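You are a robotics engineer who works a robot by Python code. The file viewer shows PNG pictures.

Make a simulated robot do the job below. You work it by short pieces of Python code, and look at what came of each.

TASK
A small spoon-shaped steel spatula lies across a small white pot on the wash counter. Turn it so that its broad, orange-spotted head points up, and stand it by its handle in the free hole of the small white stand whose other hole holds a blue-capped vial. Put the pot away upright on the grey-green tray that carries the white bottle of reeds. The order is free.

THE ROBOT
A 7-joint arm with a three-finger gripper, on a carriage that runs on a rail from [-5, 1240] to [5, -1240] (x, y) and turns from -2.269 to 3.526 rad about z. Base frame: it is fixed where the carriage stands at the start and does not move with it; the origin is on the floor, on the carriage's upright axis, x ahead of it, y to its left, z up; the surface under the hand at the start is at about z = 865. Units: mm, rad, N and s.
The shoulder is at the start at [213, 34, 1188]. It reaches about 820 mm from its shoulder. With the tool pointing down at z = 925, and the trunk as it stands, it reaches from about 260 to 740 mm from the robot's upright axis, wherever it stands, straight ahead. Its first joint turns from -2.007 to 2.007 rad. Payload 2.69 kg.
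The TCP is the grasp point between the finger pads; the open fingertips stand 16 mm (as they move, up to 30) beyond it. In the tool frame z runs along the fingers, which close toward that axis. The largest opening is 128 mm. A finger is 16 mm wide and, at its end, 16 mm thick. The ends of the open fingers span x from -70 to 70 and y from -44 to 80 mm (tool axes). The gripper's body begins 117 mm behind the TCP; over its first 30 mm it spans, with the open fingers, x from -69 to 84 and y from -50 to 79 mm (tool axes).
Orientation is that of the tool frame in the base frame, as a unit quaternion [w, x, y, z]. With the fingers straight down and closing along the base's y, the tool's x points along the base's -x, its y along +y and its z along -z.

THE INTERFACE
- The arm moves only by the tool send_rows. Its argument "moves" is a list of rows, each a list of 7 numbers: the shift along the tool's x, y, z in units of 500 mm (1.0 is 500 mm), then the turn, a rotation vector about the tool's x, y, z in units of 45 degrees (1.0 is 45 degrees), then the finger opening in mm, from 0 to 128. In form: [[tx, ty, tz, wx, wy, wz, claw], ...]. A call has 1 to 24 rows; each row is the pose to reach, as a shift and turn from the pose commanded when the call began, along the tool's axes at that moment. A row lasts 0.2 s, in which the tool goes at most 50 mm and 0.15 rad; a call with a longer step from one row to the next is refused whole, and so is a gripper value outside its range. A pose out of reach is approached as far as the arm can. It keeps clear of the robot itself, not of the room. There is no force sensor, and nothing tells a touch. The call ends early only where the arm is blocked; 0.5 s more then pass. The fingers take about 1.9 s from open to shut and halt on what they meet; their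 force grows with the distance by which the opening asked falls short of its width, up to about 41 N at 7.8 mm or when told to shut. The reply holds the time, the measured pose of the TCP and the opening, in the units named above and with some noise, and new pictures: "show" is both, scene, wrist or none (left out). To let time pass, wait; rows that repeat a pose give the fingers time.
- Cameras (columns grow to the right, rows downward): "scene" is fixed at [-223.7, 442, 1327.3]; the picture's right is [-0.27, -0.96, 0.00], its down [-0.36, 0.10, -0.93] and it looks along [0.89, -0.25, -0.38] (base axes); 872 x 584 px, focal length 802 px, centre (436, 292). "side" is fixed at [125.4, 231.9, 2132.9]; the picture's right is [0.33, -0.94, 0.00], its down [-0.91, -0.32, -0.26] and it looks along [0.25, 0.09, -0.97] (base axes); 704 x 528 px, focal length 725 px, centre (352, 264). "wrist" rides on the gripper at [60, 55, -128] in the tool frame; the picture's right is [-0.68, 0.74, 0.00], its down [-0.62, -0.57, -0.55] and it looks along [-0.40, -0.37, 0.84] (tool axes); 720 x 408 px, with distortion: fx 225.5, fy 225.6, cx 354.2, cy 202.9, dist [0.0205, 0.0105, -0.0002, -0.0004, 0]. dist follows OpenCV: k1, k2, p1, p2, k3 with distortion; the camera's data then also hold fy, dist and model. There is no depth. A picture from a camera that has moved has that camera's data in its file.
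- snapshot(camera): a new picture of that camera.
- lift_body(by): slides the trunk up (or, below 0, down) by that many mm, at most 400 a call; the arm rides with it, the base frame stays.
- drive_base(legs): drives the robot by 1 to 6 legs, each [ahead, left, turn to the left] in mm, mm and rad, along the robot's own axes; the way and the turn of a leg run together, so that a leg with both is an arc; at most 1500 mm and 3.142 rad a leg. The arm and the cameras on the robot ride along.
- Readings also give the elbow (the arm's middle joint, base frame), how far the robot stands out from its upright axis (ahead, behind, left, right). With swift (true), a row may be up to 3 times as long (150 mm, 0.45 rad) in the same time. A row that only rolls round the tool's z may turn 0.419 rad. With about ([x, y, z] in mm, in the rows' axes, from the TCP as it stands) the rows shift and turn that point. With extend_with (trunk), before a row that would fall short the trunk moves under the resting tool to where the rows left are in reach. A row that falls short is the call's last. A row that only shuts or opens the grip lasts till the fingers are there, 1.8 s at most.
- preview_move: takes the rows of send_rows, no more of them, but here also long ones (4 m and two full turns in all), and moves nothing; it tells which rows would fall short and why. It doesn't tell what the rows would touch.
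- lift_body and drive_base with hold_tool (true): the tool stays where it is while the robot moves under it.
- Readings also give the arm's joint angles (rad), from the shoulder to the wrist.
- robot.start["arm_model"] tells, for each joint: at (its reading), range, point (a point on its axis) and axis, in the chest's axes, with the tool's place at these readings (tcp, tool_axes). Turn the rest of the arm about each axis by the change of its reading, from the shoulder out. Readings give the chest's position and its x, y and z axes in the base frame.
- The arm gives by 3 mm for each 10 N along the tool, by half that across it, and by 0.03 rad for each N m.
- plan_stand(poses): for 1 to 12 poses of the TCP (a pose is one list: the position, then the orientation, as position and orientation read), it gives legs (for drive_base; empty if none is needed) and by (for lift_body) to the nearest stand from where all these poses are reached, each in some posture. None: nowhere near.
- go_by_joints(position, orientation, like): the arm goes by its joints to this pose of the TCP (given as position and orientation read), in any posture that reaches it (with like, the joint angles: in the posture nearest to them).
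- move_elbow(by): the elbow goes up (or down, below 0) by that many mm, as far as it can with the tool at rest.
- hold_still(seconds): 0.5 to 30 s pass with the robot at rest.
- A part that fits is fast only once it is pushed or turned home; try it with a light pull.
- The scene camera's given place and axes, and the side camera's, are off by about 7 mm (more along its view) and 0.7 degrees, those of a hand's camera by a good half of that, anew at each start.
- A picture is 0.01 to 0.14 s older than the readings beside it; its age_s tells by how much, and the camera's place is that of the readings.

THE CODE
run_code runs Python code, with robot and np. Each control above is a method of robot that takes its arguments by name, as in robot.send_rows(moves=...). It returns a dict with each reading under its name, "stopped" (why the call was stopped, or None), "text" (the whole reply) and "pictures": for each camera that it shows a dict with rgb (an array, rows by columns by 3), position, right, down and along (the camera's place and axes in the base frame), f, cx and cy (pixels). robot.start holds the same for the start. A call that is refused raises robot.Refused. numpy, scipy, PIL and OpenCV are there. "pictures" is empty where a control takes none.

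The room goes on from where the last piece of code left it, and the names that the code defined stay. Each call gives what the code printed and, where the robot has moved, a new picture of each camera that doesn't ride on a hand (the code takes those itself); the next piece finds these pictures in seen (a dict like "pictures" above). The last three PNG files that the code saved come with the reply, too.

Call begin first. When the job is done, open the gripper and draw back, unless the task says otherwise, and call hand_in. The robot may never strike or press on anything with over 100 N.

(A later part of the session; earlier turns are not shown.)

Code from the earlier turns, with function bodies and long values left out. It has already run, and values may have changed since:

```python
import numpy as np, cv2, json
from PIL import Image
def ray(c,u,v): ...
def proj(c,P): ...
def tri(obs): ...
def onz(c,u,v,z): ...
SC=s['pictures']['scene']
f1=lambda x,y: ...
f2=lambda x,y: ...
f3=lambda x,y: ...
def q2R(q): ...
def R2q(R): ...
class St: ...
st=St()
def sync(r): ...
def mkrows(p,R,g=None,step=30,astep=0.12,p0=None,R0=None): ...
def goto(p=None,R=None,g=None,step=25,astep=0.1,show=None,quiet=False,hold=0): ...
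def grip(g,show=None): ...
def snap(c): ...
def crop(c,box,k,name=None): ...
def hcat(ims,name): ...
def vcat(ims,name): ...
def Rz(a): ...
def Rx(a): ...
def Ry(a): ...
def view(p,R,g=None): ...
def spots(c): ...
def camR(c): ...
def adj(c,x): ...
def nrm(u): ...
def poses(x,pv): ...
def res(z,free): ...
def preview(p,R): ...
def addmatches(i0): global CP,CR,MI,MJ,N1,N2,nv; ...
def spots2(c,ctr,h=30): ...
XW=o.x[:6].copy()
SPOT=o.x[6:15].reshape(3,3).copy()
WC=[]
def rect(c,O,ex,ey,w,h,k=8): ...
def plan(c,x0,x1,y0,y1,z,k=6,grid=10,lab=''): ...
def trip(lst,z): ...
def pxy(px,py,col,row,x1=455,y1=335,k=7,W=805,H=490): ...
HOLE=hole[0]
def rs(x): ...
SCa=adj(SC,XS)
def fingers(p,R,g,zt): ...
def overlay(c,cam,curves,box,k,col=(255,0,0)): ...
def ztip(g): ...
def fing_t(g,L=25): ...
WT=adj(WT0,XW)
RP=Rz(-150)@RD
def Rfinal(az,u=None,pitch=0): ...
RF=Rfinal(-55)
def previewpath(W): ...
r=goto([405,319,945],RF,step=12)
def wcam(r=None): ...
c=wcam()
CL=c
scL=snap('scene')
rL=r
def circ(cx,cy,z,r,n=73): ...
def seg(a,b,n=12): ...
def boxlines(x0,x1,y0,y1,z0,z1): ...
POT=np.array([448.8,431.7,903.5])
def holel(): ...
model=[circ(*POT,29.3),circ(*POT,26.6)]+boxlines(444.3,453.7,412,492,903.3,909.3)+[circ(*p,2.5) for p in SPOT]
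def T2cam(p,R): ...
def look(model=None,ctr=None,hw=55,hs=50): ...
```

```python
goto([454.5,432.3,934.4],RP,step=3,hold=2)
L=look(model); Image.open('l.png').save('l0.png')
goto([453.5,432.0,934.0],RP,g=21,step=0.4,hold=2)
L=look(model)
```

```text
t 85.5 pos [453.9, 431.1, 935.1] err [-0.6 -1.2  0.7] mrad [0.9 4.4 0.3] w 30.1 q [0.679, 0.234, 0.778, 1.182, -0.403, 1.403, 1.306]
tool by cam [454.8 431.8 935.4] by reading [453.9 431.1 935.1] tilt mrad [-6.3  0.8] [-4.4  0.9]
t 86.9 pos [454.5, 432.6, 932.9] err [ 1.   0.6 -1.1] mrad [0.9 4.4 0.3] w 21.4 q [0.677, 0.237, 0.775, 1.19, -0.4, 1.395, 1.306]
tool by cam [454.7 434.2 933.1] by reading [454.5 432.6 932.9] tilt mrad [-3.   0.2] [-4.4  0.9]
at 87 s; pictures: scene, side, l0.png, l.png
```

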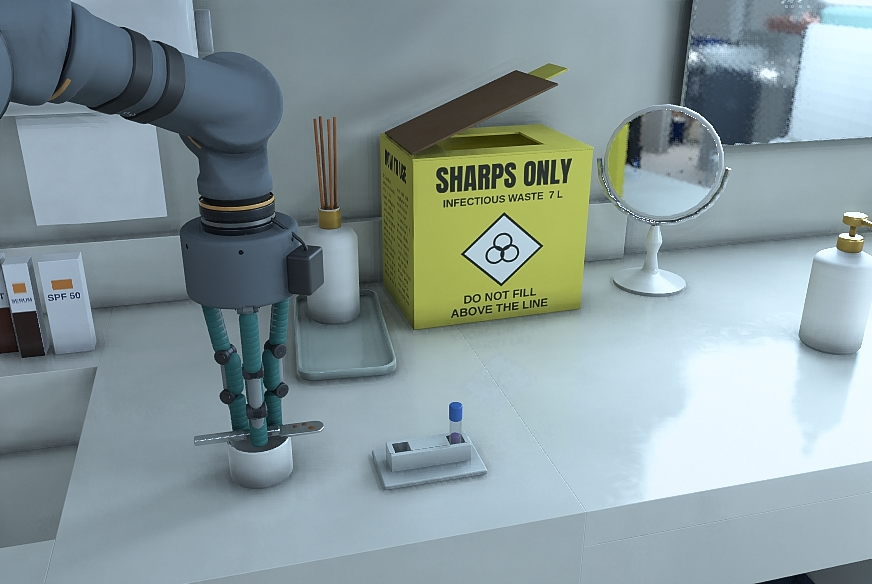

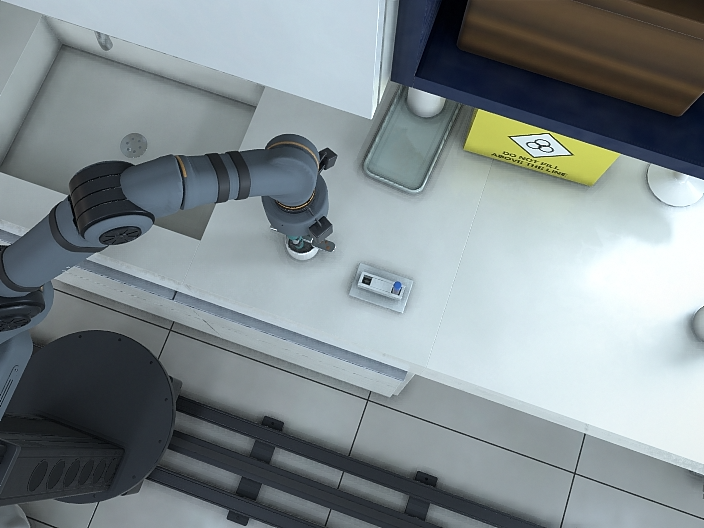

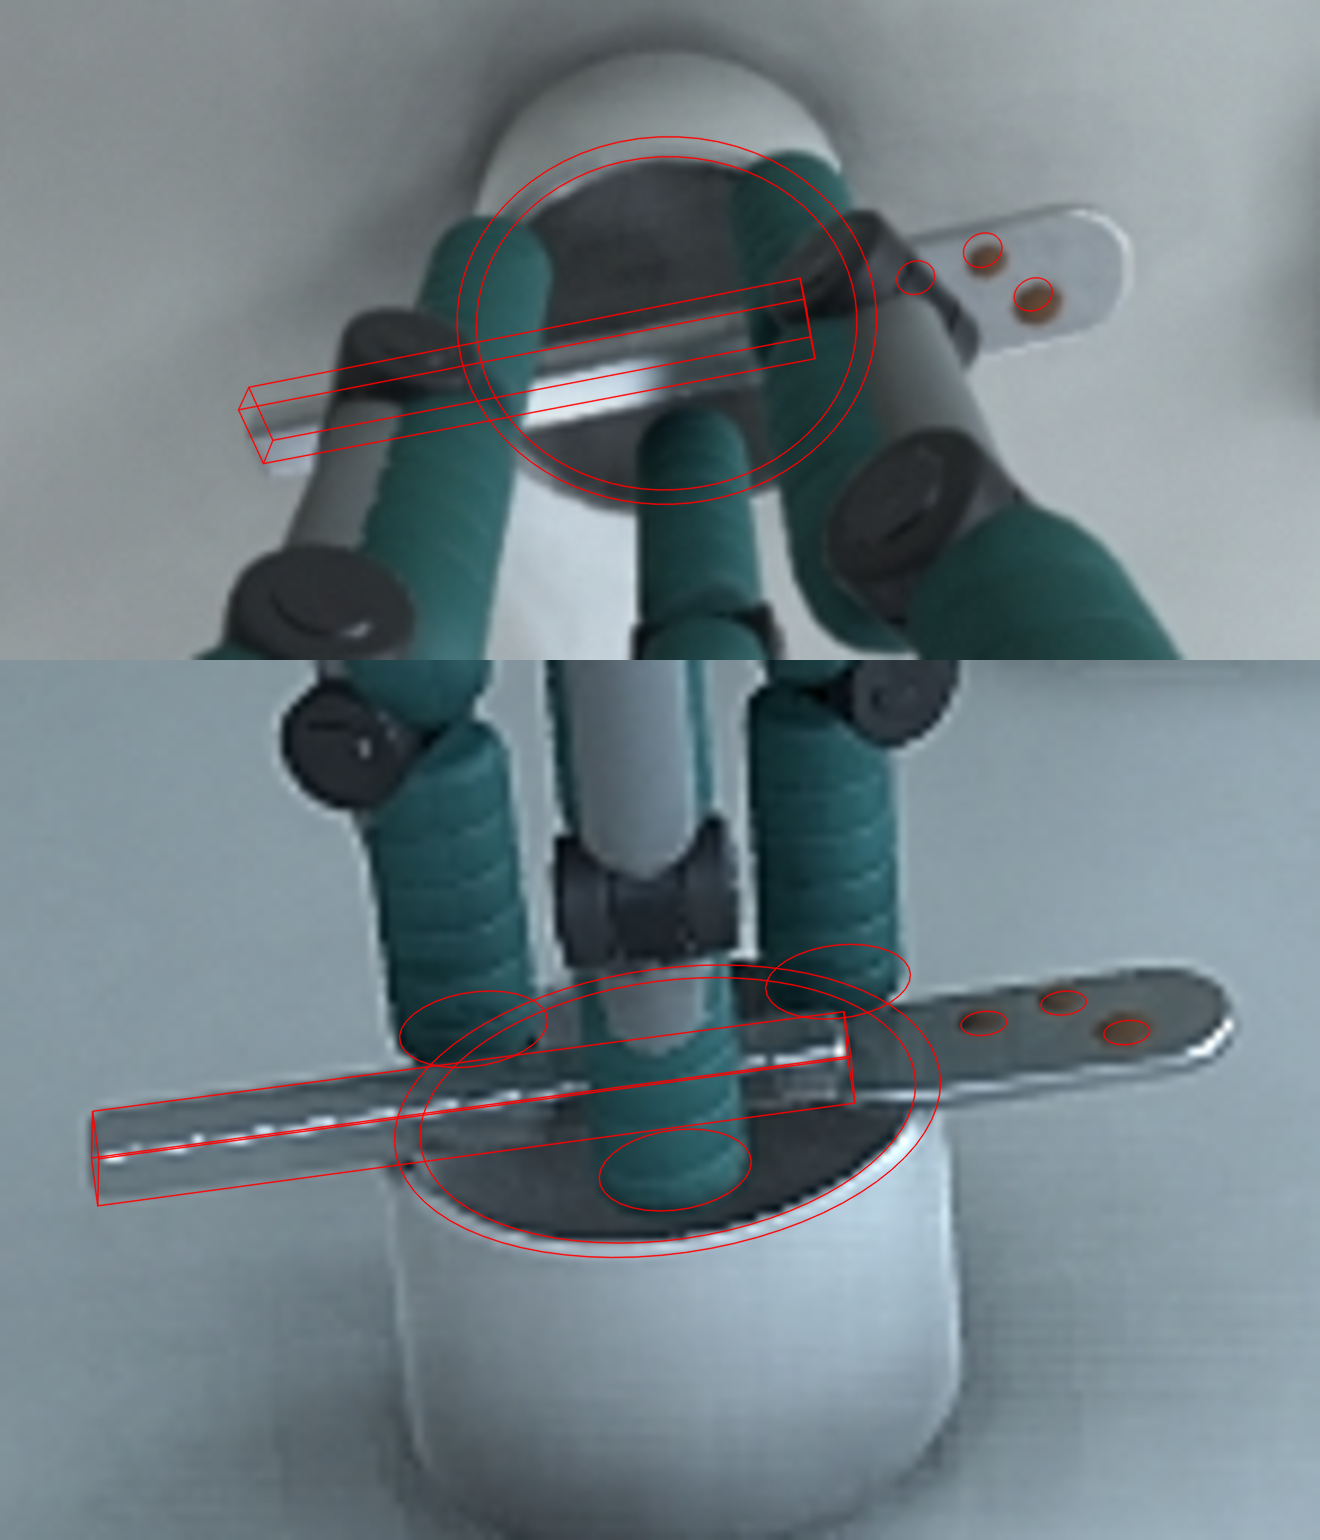

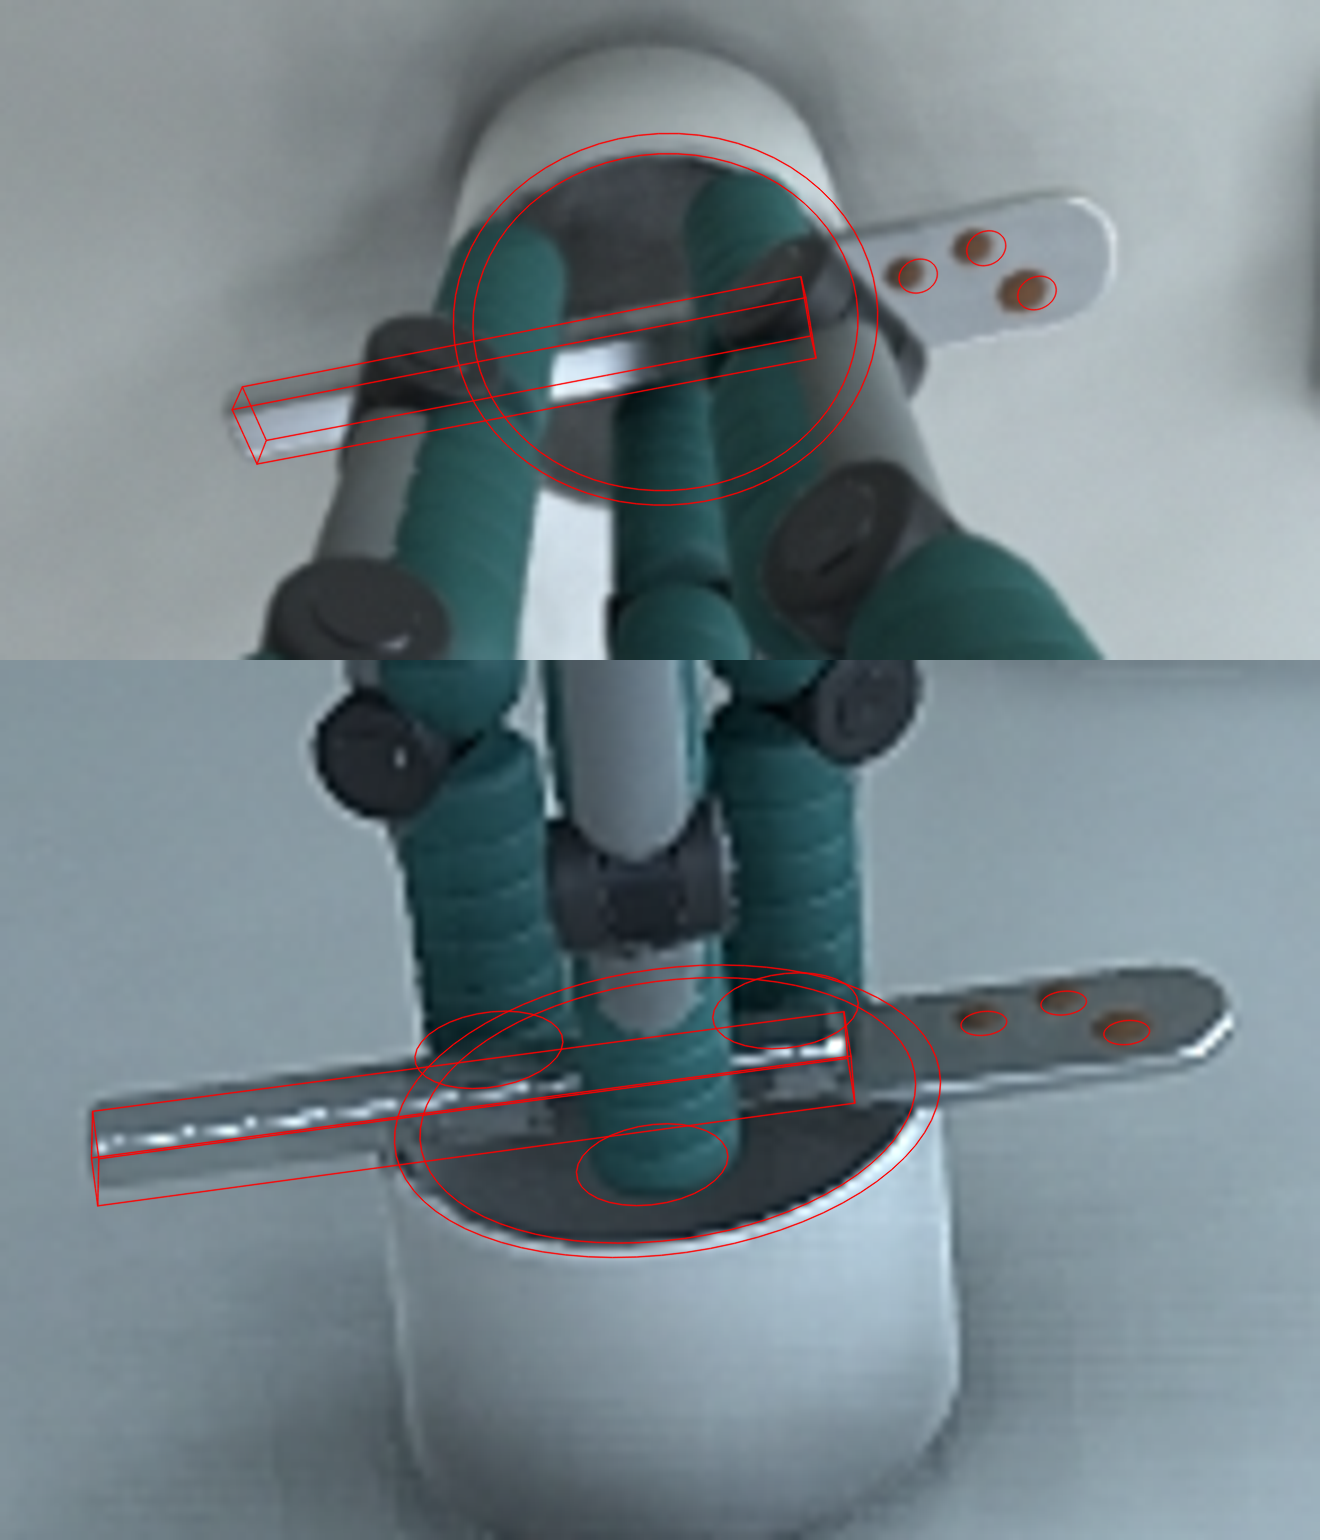

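```python
def avgsnap(cam,n=4):
    cs=[snap(cam) for _ in range(n)]; c=dict(cs[-1]); c['rgb']=np.mean([x['rgb'] for x in cs],0).round().astype(np.uint8); return c
sc=avgsnap('scene'); wv=avgsnap('wrist')
vcat([crop(SC,(185,400,335,495),8),crop(sc,(185,400,335,495),8)],'a.png')
crop(wv,(270,130,460,240),8,'b.png')
def shift(a,b,box):
    f=lambda c:cv2.cvtColor(c['rgb'],cv2.COLOR_RGB2GRAY)[box[1]:box[3],box[0]:box[2]].astype('f')
    Wm=np.eye(2,3,dtype='f'); _,Wm=cv2.findTransformECC(f(a),f(b),Wm,cv2.MOTION_TRANSLATION,(3,100,1e-6),None,1); return Wm[:,2]
np.set_printoptions(precision=2)
print('pot',shift(SC,sc,(222,452,300,492)),'handle end',shift(SC,sc,(188,428,215,455)),'head',shift(SC,sc,(292,415,330,440)),'stand',shift(SC,sc,(370,430,490,495)))
print(robot.hold_still(seconds=0.5)['text'])
```

```text
pot [-0.31 -0.11] handle end [-0.99 -1.02] head [-0.05 -0.43] stand [-0.02 -0.03]
time: 87.4
position: [454.5, 432.6, 932.9]
orientation: [-0.001, 0.966, 0.259, -0.001]
gripper_width: 21.4
joint angles: [0.677, 0.237, 0.775, 1.19, -0.4, 1.395, 1.306]
elbow: [318.8, 610.2, 1271.2]
trunk travel left (down, up): [-707.0, 283.0]
robot x, y, heading: [-2.8, 890.2, 0.001]
stands out: [564.0, 219.0, 559.0, 2342.0]
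chest position: [-2.3, 892.4, 1090.8]
chest axes: [[1.0, -0.0023, 0.0], [0.0023, 1.0, -0.0001], [0.0, 0.0001, 1.0]]
at 87 s; pictures: scene, side, a.png, b.png
```

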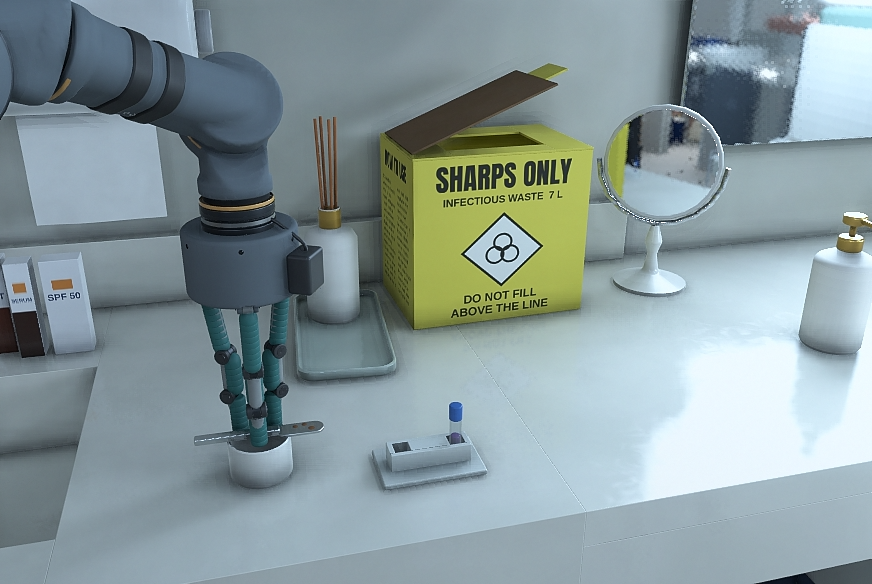

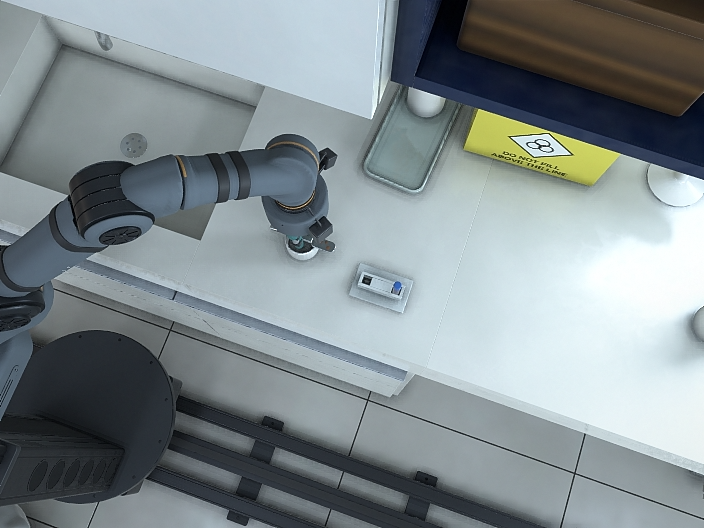

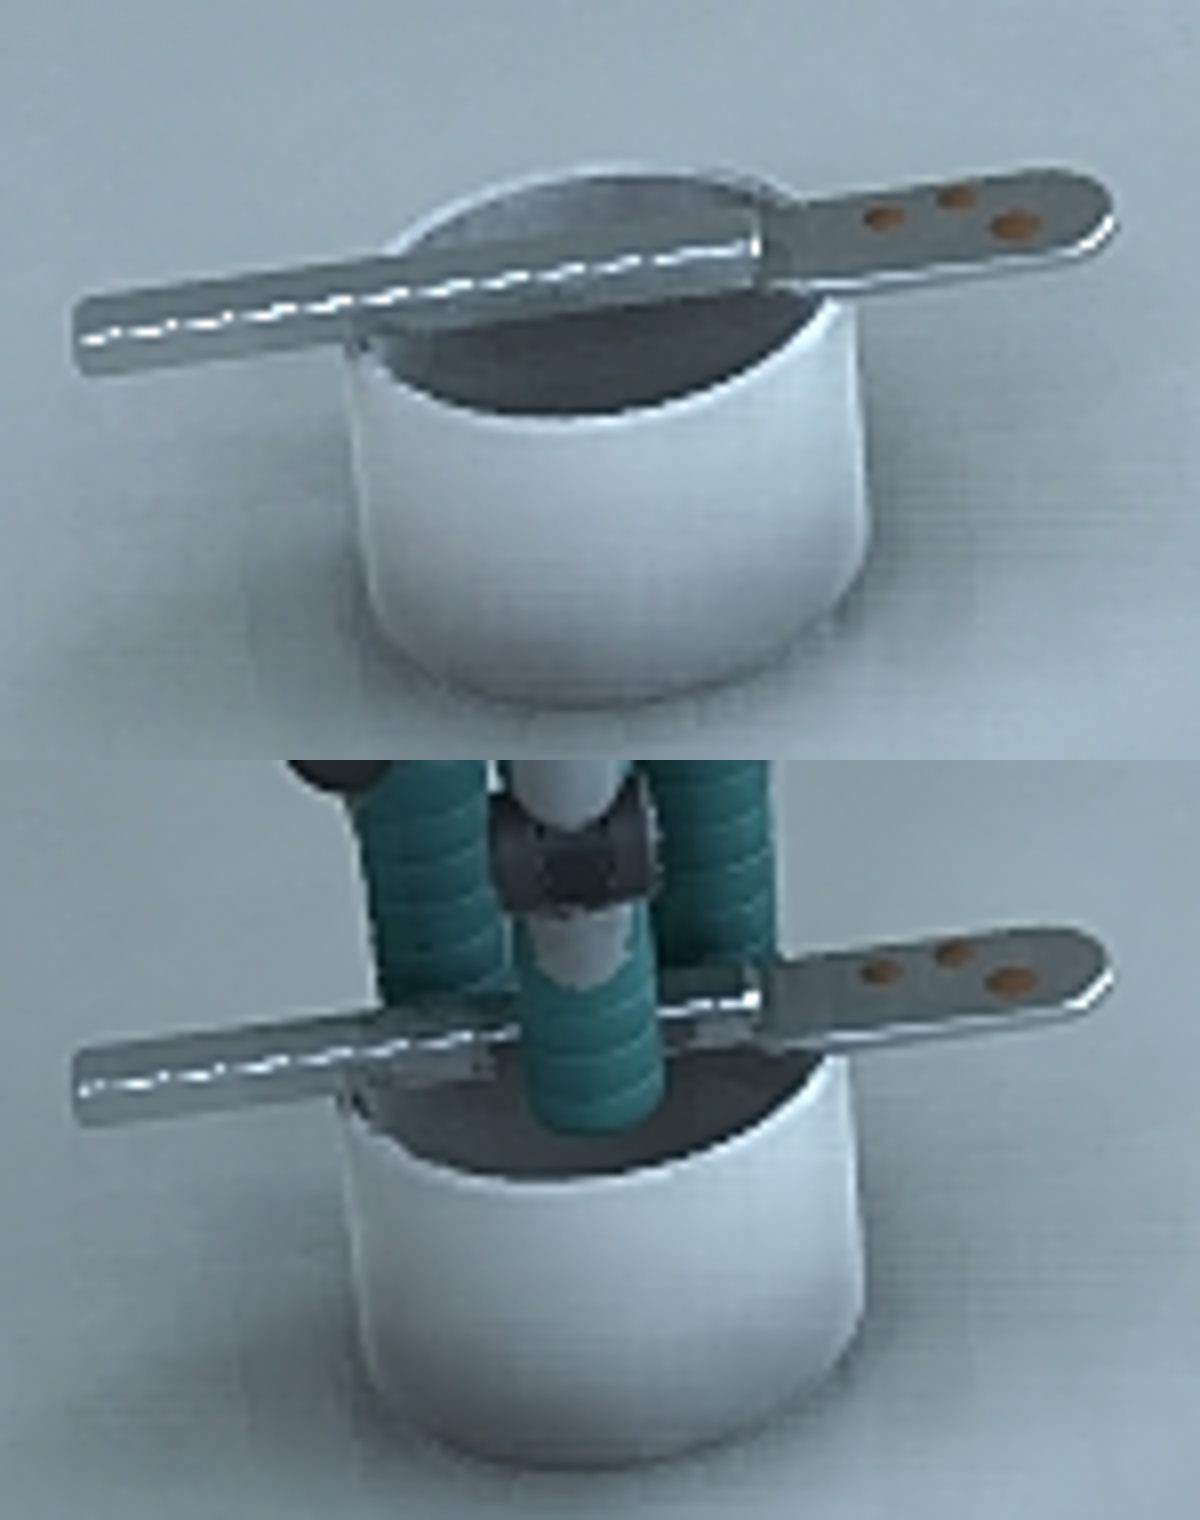

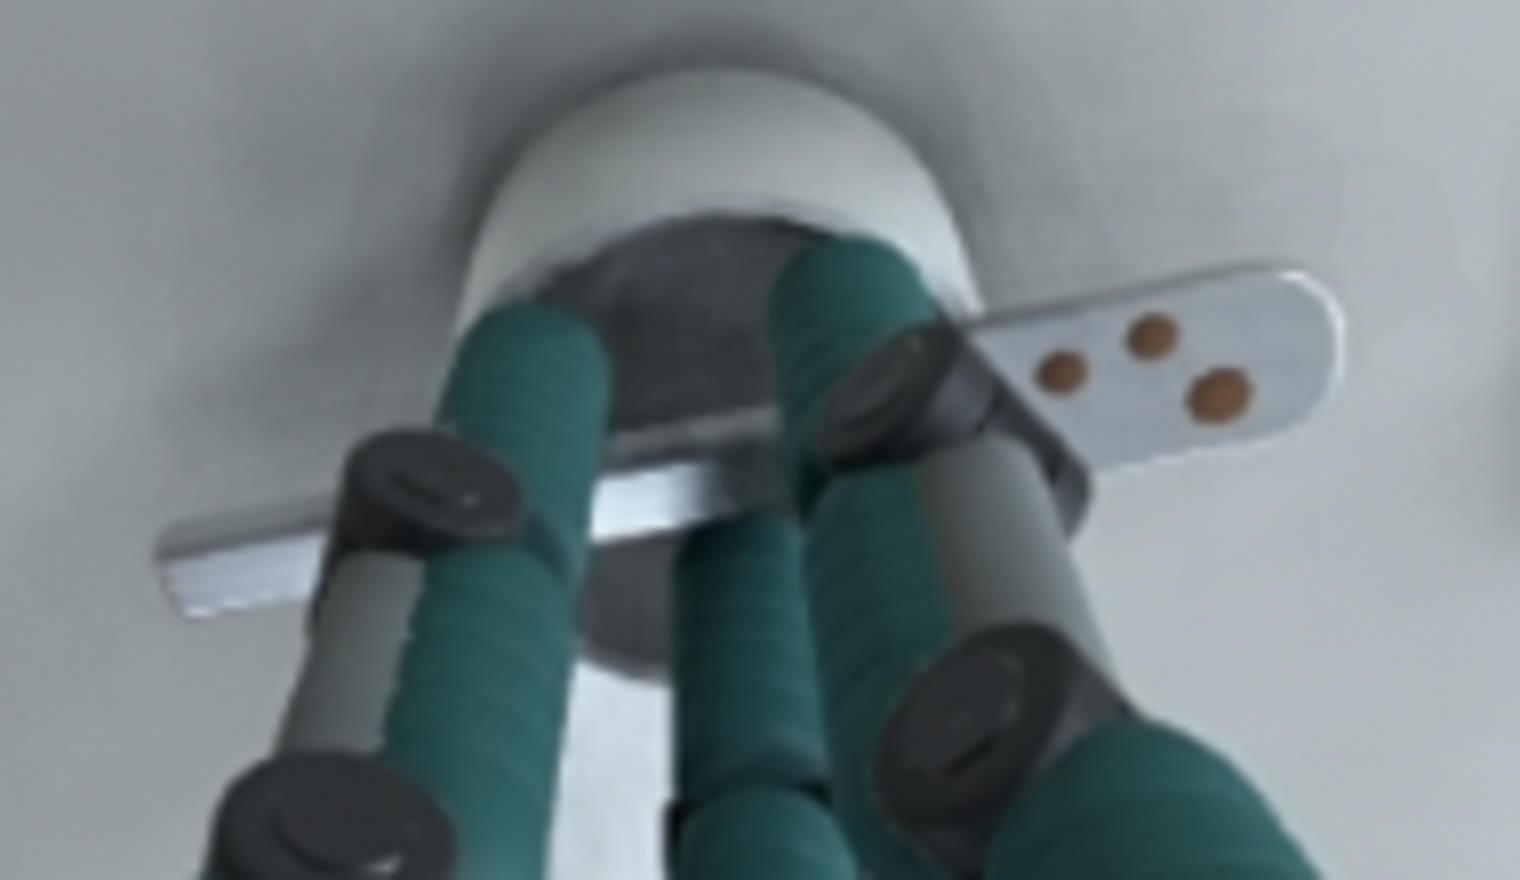

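```python
goto([453.5,432.0,935.0],RP,g=28,step=0.5,hold=1)
goto([454.0,438.5,935.0],RP,step=2,hold=1)
sc=snap('scene');print('pot',shift(SC,sc,(222,452,300,492)),'handle end',shift(SC,sc,(188,428,215,455)),'head',shift(SC,sc,(292,415,330,440)))
goto([453.0,438.5,934.0],RP,g=16,step=0.3,hold=2)
sc=snap('scene');print('pot',shift(SC,sc,(222,452,300,492)),'handle end',shift(SC,sc,(188,428,215,455)),'head',shift(SC,sc,(292,415,330,440)))
L=look(model)
```

```text
t 88.6 pos [453.8, 432.2, 933.3] err [ 0.3  0.2 -1.7] mrad [0.9  4.38 0.31] w 28.0 q [0.677, 0.237, 0.773, 1.192, -0.4, 1.395, 1.306]
t 89.8 pos [454.9, 439.0, 935.7] err [0.9 0.5 0.7] mrad [1.41 2.45 0.31] w 28.0 q [0.667, 0.244, 0.757, 1.222, -0.393, 1.377, 1.318]
pot [ 0.91 -0.94] handle end [ 2.31 -2.24] head [ 1.5  -0.91]
t 91.8 pos [453.0, 437.8, 934.4] err [ 0.  -0.7  0.4] mrad [-0.52  1.93  0.31] w 17.8 q [0.665, 0.248, 0.754, 1.229, -0.391, 1.372, 1.318]
pot [ 0.98 -0.89] handle end [ 2.06 -1.  ] head [ 1.87 -0.69]
tool by cam [453.22 438.15 934.75] by reading [453.  437.8 934.4] tilt mrad [-4.24  0.54] [-1.93 -0.52]
at 92 s; pictures: scene, side, l.png
```

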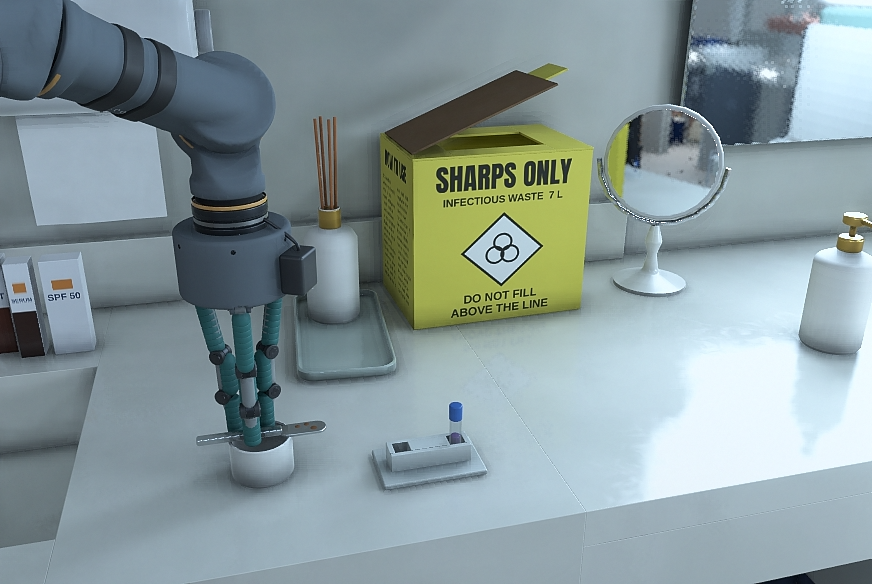

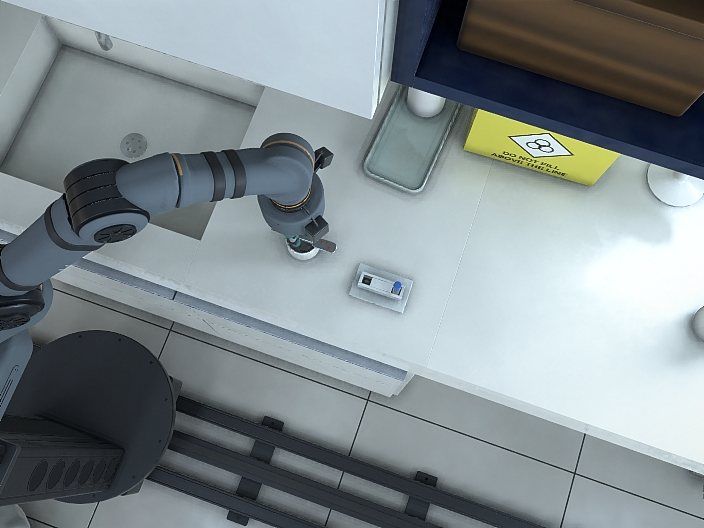

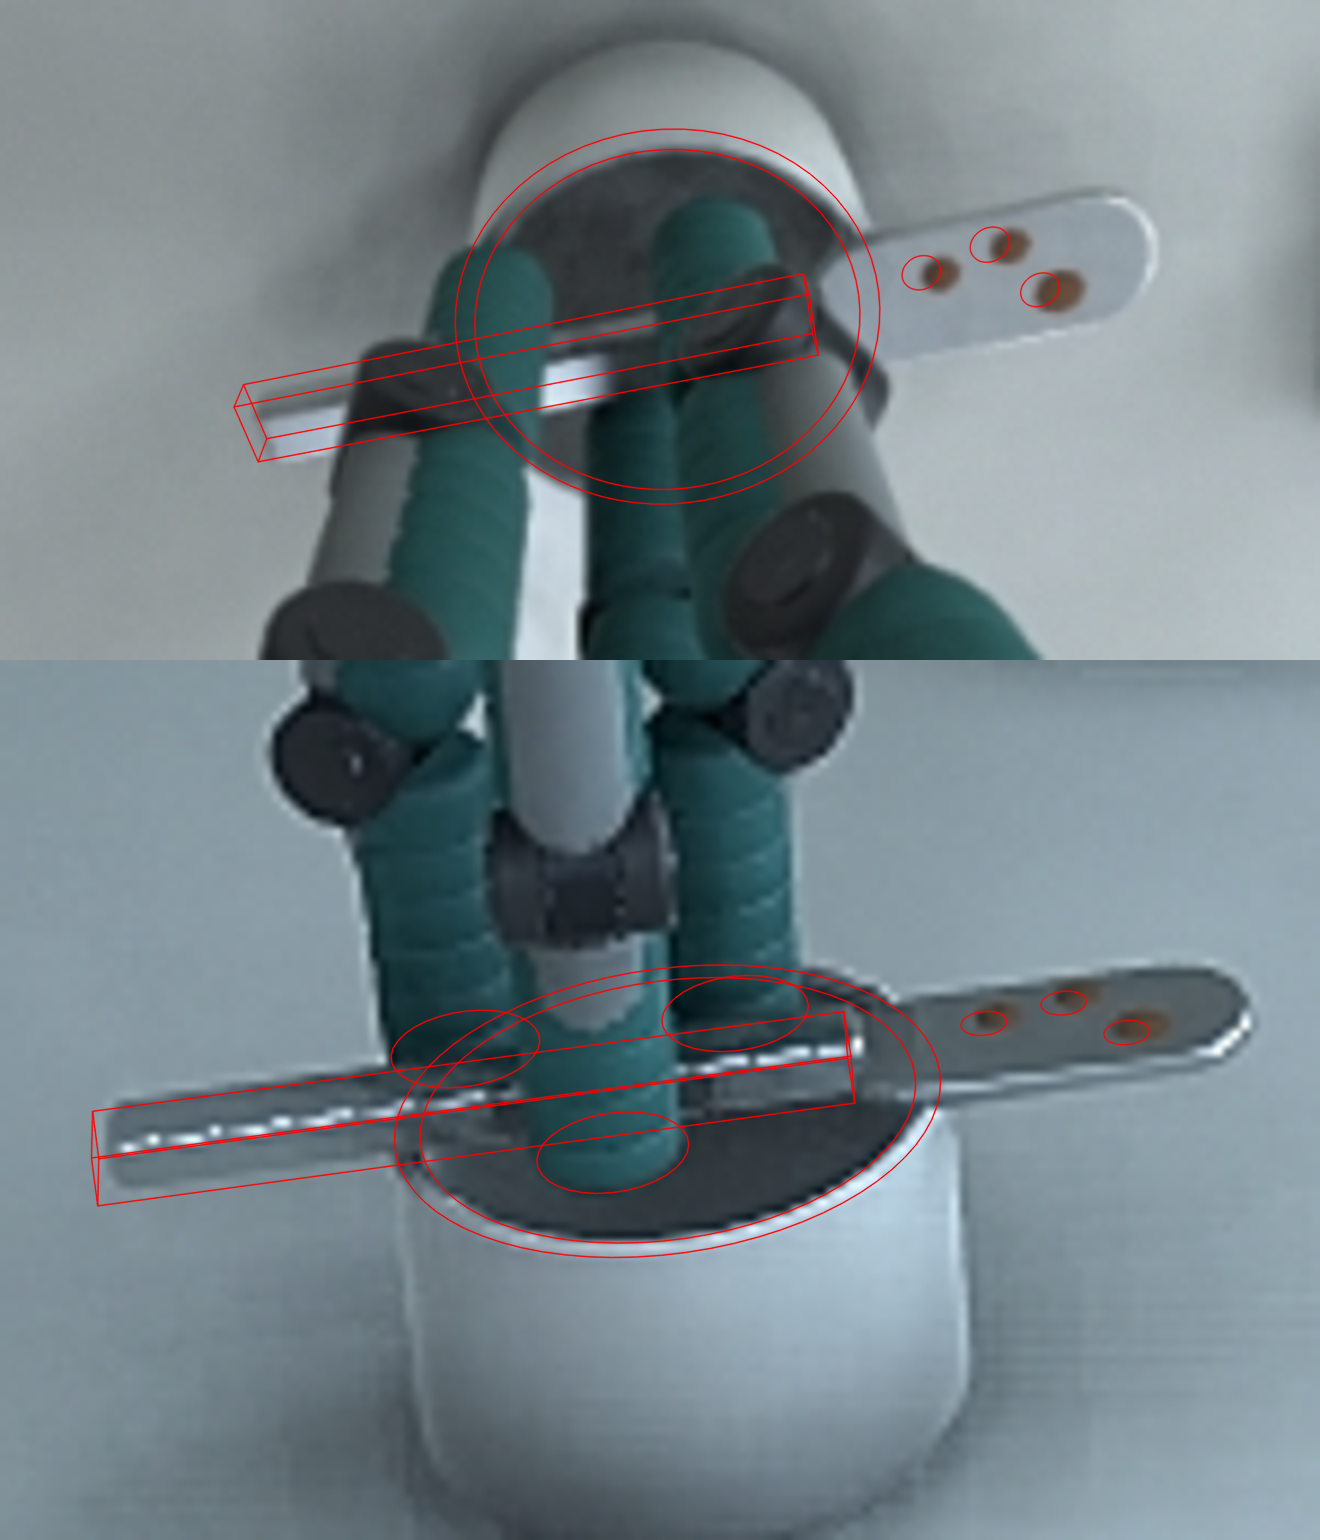

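```python
def potpos(sc):
    d=shift(SC,sc,(222,452,300,492)); P=np.array([448.8-25,431.7,880]); u=proj(SCa,P)[0]; return POT0+onz(SCa,*(u+d),880)-P
POT0=np.array([448.8,431.7,903.3])
POT=potpos(snap('scene'));print(POT)
goto([453.0,438.5,937.0],RP,step=1,hold=1)
goto([POT[0],POT[1],937.0],RP,step=1.5,hold=1)
goto([POT[0],POT[1],934.0],RP,step=1,hold=2)
print(potpos(snap('scene')))
model=[circ(*POT,29.3),circ(*POT,26.6)]
L=look(model)
plan(L[0],410,490,360,500,903.3,k=9).save('p.png')
```

```text
[450.01 430.72 903.3 ]
t 92.9 pos [452.8, 439.1, 936.7] err [-0.2  0.6 -0.3] mrad [-0.52  1.93  0.31] w 17.8 q [0.665, 0.246, 0.75, 1.227, -0.393, 1.379, 1.316]
t 94.4 pos [450.6, 429.6, 938.3] err [ 0.59 -1.12  1.3 ] mrad [0.9  4.38 0.31] w 17.8 q [0.684, 0.239, 0.768, 1.19, -0.403, 1.403, 1.295]
t 95.7 pos [450.6, 431.0, 934.8] err [0.59 0.28 0.8 ] mrad [0.9  4.38 0.31] w 17.8 q [0.681, 0.244, 0.77, 1.199, -0.398, 1.391, 1.299]
[450.23 430.36 903.3 ]
tool by cam [448.56 431.83 934.66] by reading [450.6 431.  934.8] tilt mrad [-3.49 -1.07] [-4.38  0.9 ]
at 96 s; pictures: scene, side, l.png, p.png
```

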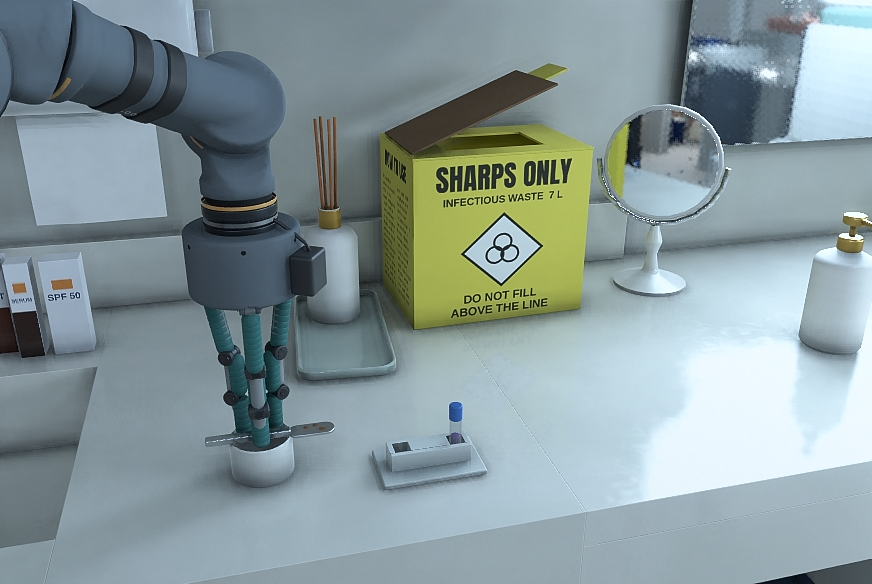

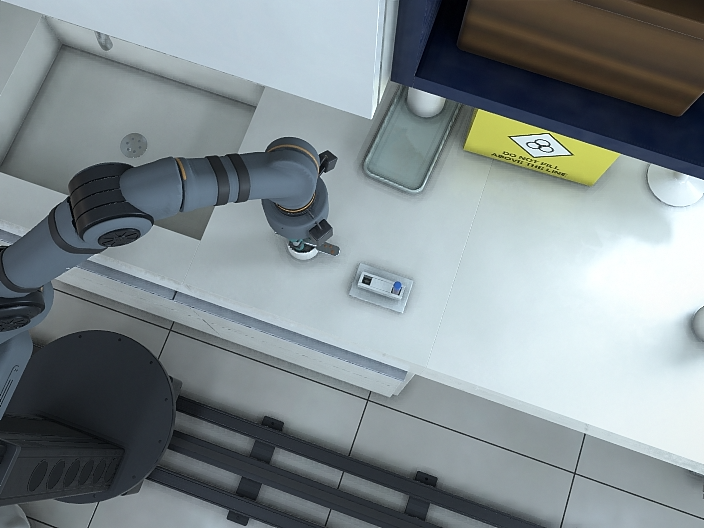

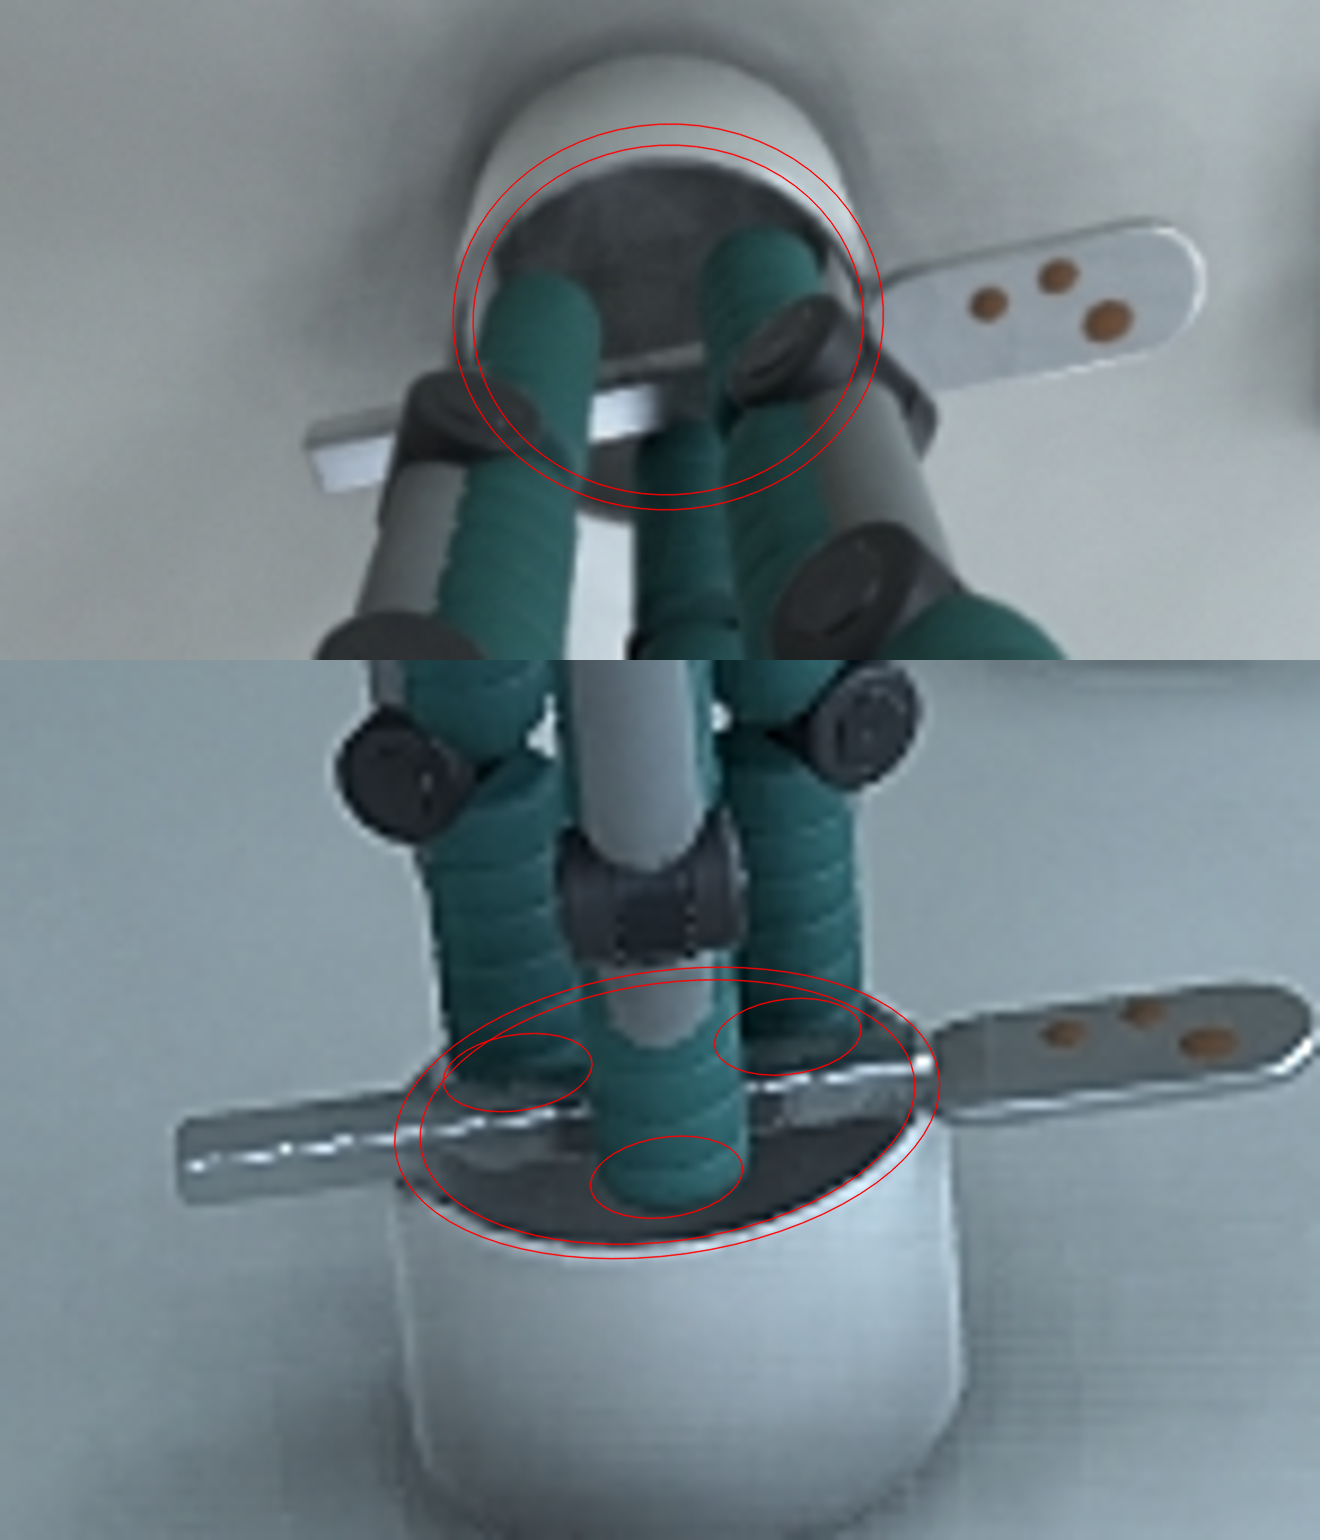

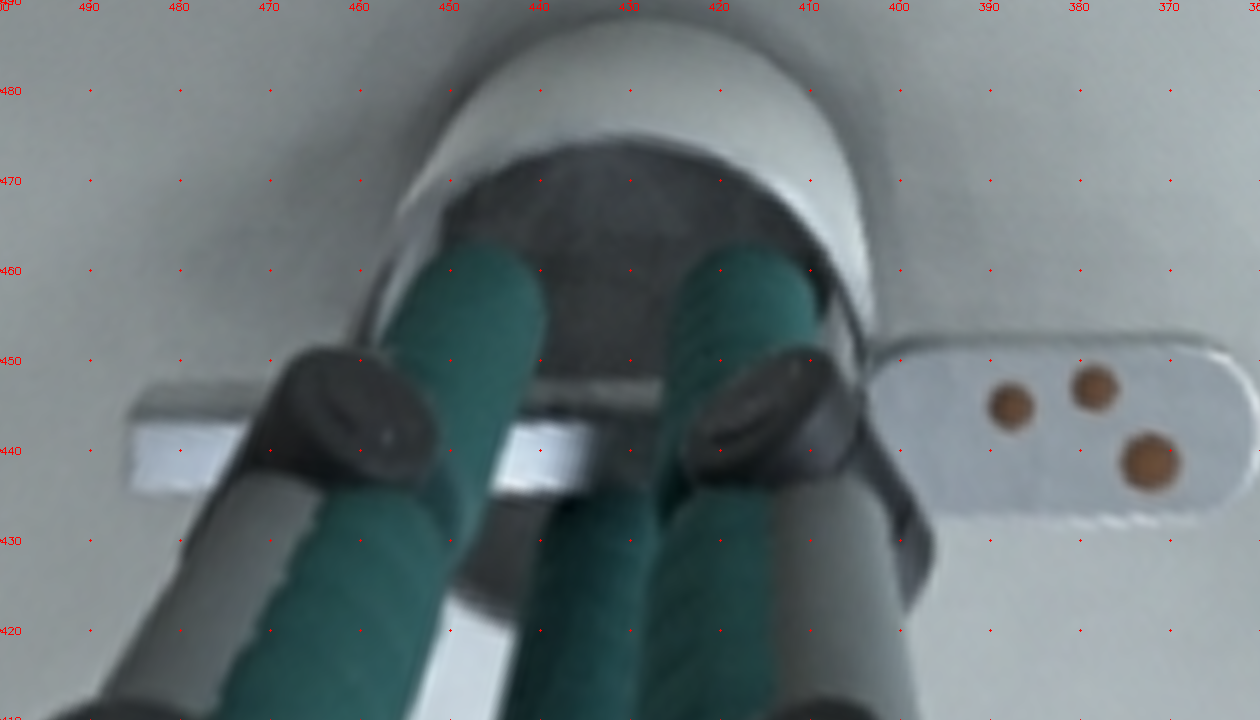

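```python
goto(g=23,hold=1)
goto(g=18.8,hold=2)
print(potpos(snap('scene')))
goto([POT[0],POT[1],931.0],RP,step=0.7,hold=1)
print(potpos(snap('scene')))
goto([POT[0],POT[1],927.5],RP,step=0.7,hold=2)
print(potpos(snap('scene')))
L=look(model)
```

```text
t 96.5 pos [450.8, 430.5, 934.0] err [ 0.79 -0.22  0.  ] mrad [1.41 2.45 0.31] w 22.8 q [0.679, 0.246, 0.768, 1.203, -0.396, 1.386, 1.3]
t 98.1 pos [450.8, 430.5, 934.0] err [ 0.79 -0.22  0.  ] mrad [1.41 2.45 0.31] w 19.0 q [0.679, 0.246, 0.768, 1.204, -0.396, 1.386, 1.3]
[450.51 430.25 903.3 ]
t 99.3 pos [451.6, 429.5, 931.5] err [ 1.59 -1.22  0.5 ] mrad [0.9  4.38 0.31] w 19.0 q [0.677, 0.246, 0.775, 1.204, -0.393, 1.377, 1.304]
[450.53 430.23 903.3 ]
t 101.0 pos [450.1, 429.6, 926.8] err [ 0.09 -1.12 -0.7 ] mrad [1.41 2.45 0.31] w 19.0 q [0.675, 0.251, 0.777, 1.213, -0.389, 1.365, 1.306]
[450.52 430.22 903.3 ]
tool by cam [450.8  429.79 928.04] by reading [450.1 429.6 926.8] tilt mrad [-2.82  0.87] [-2.45  1.41]
at 101 s; pictures: scene, side, l.png
```

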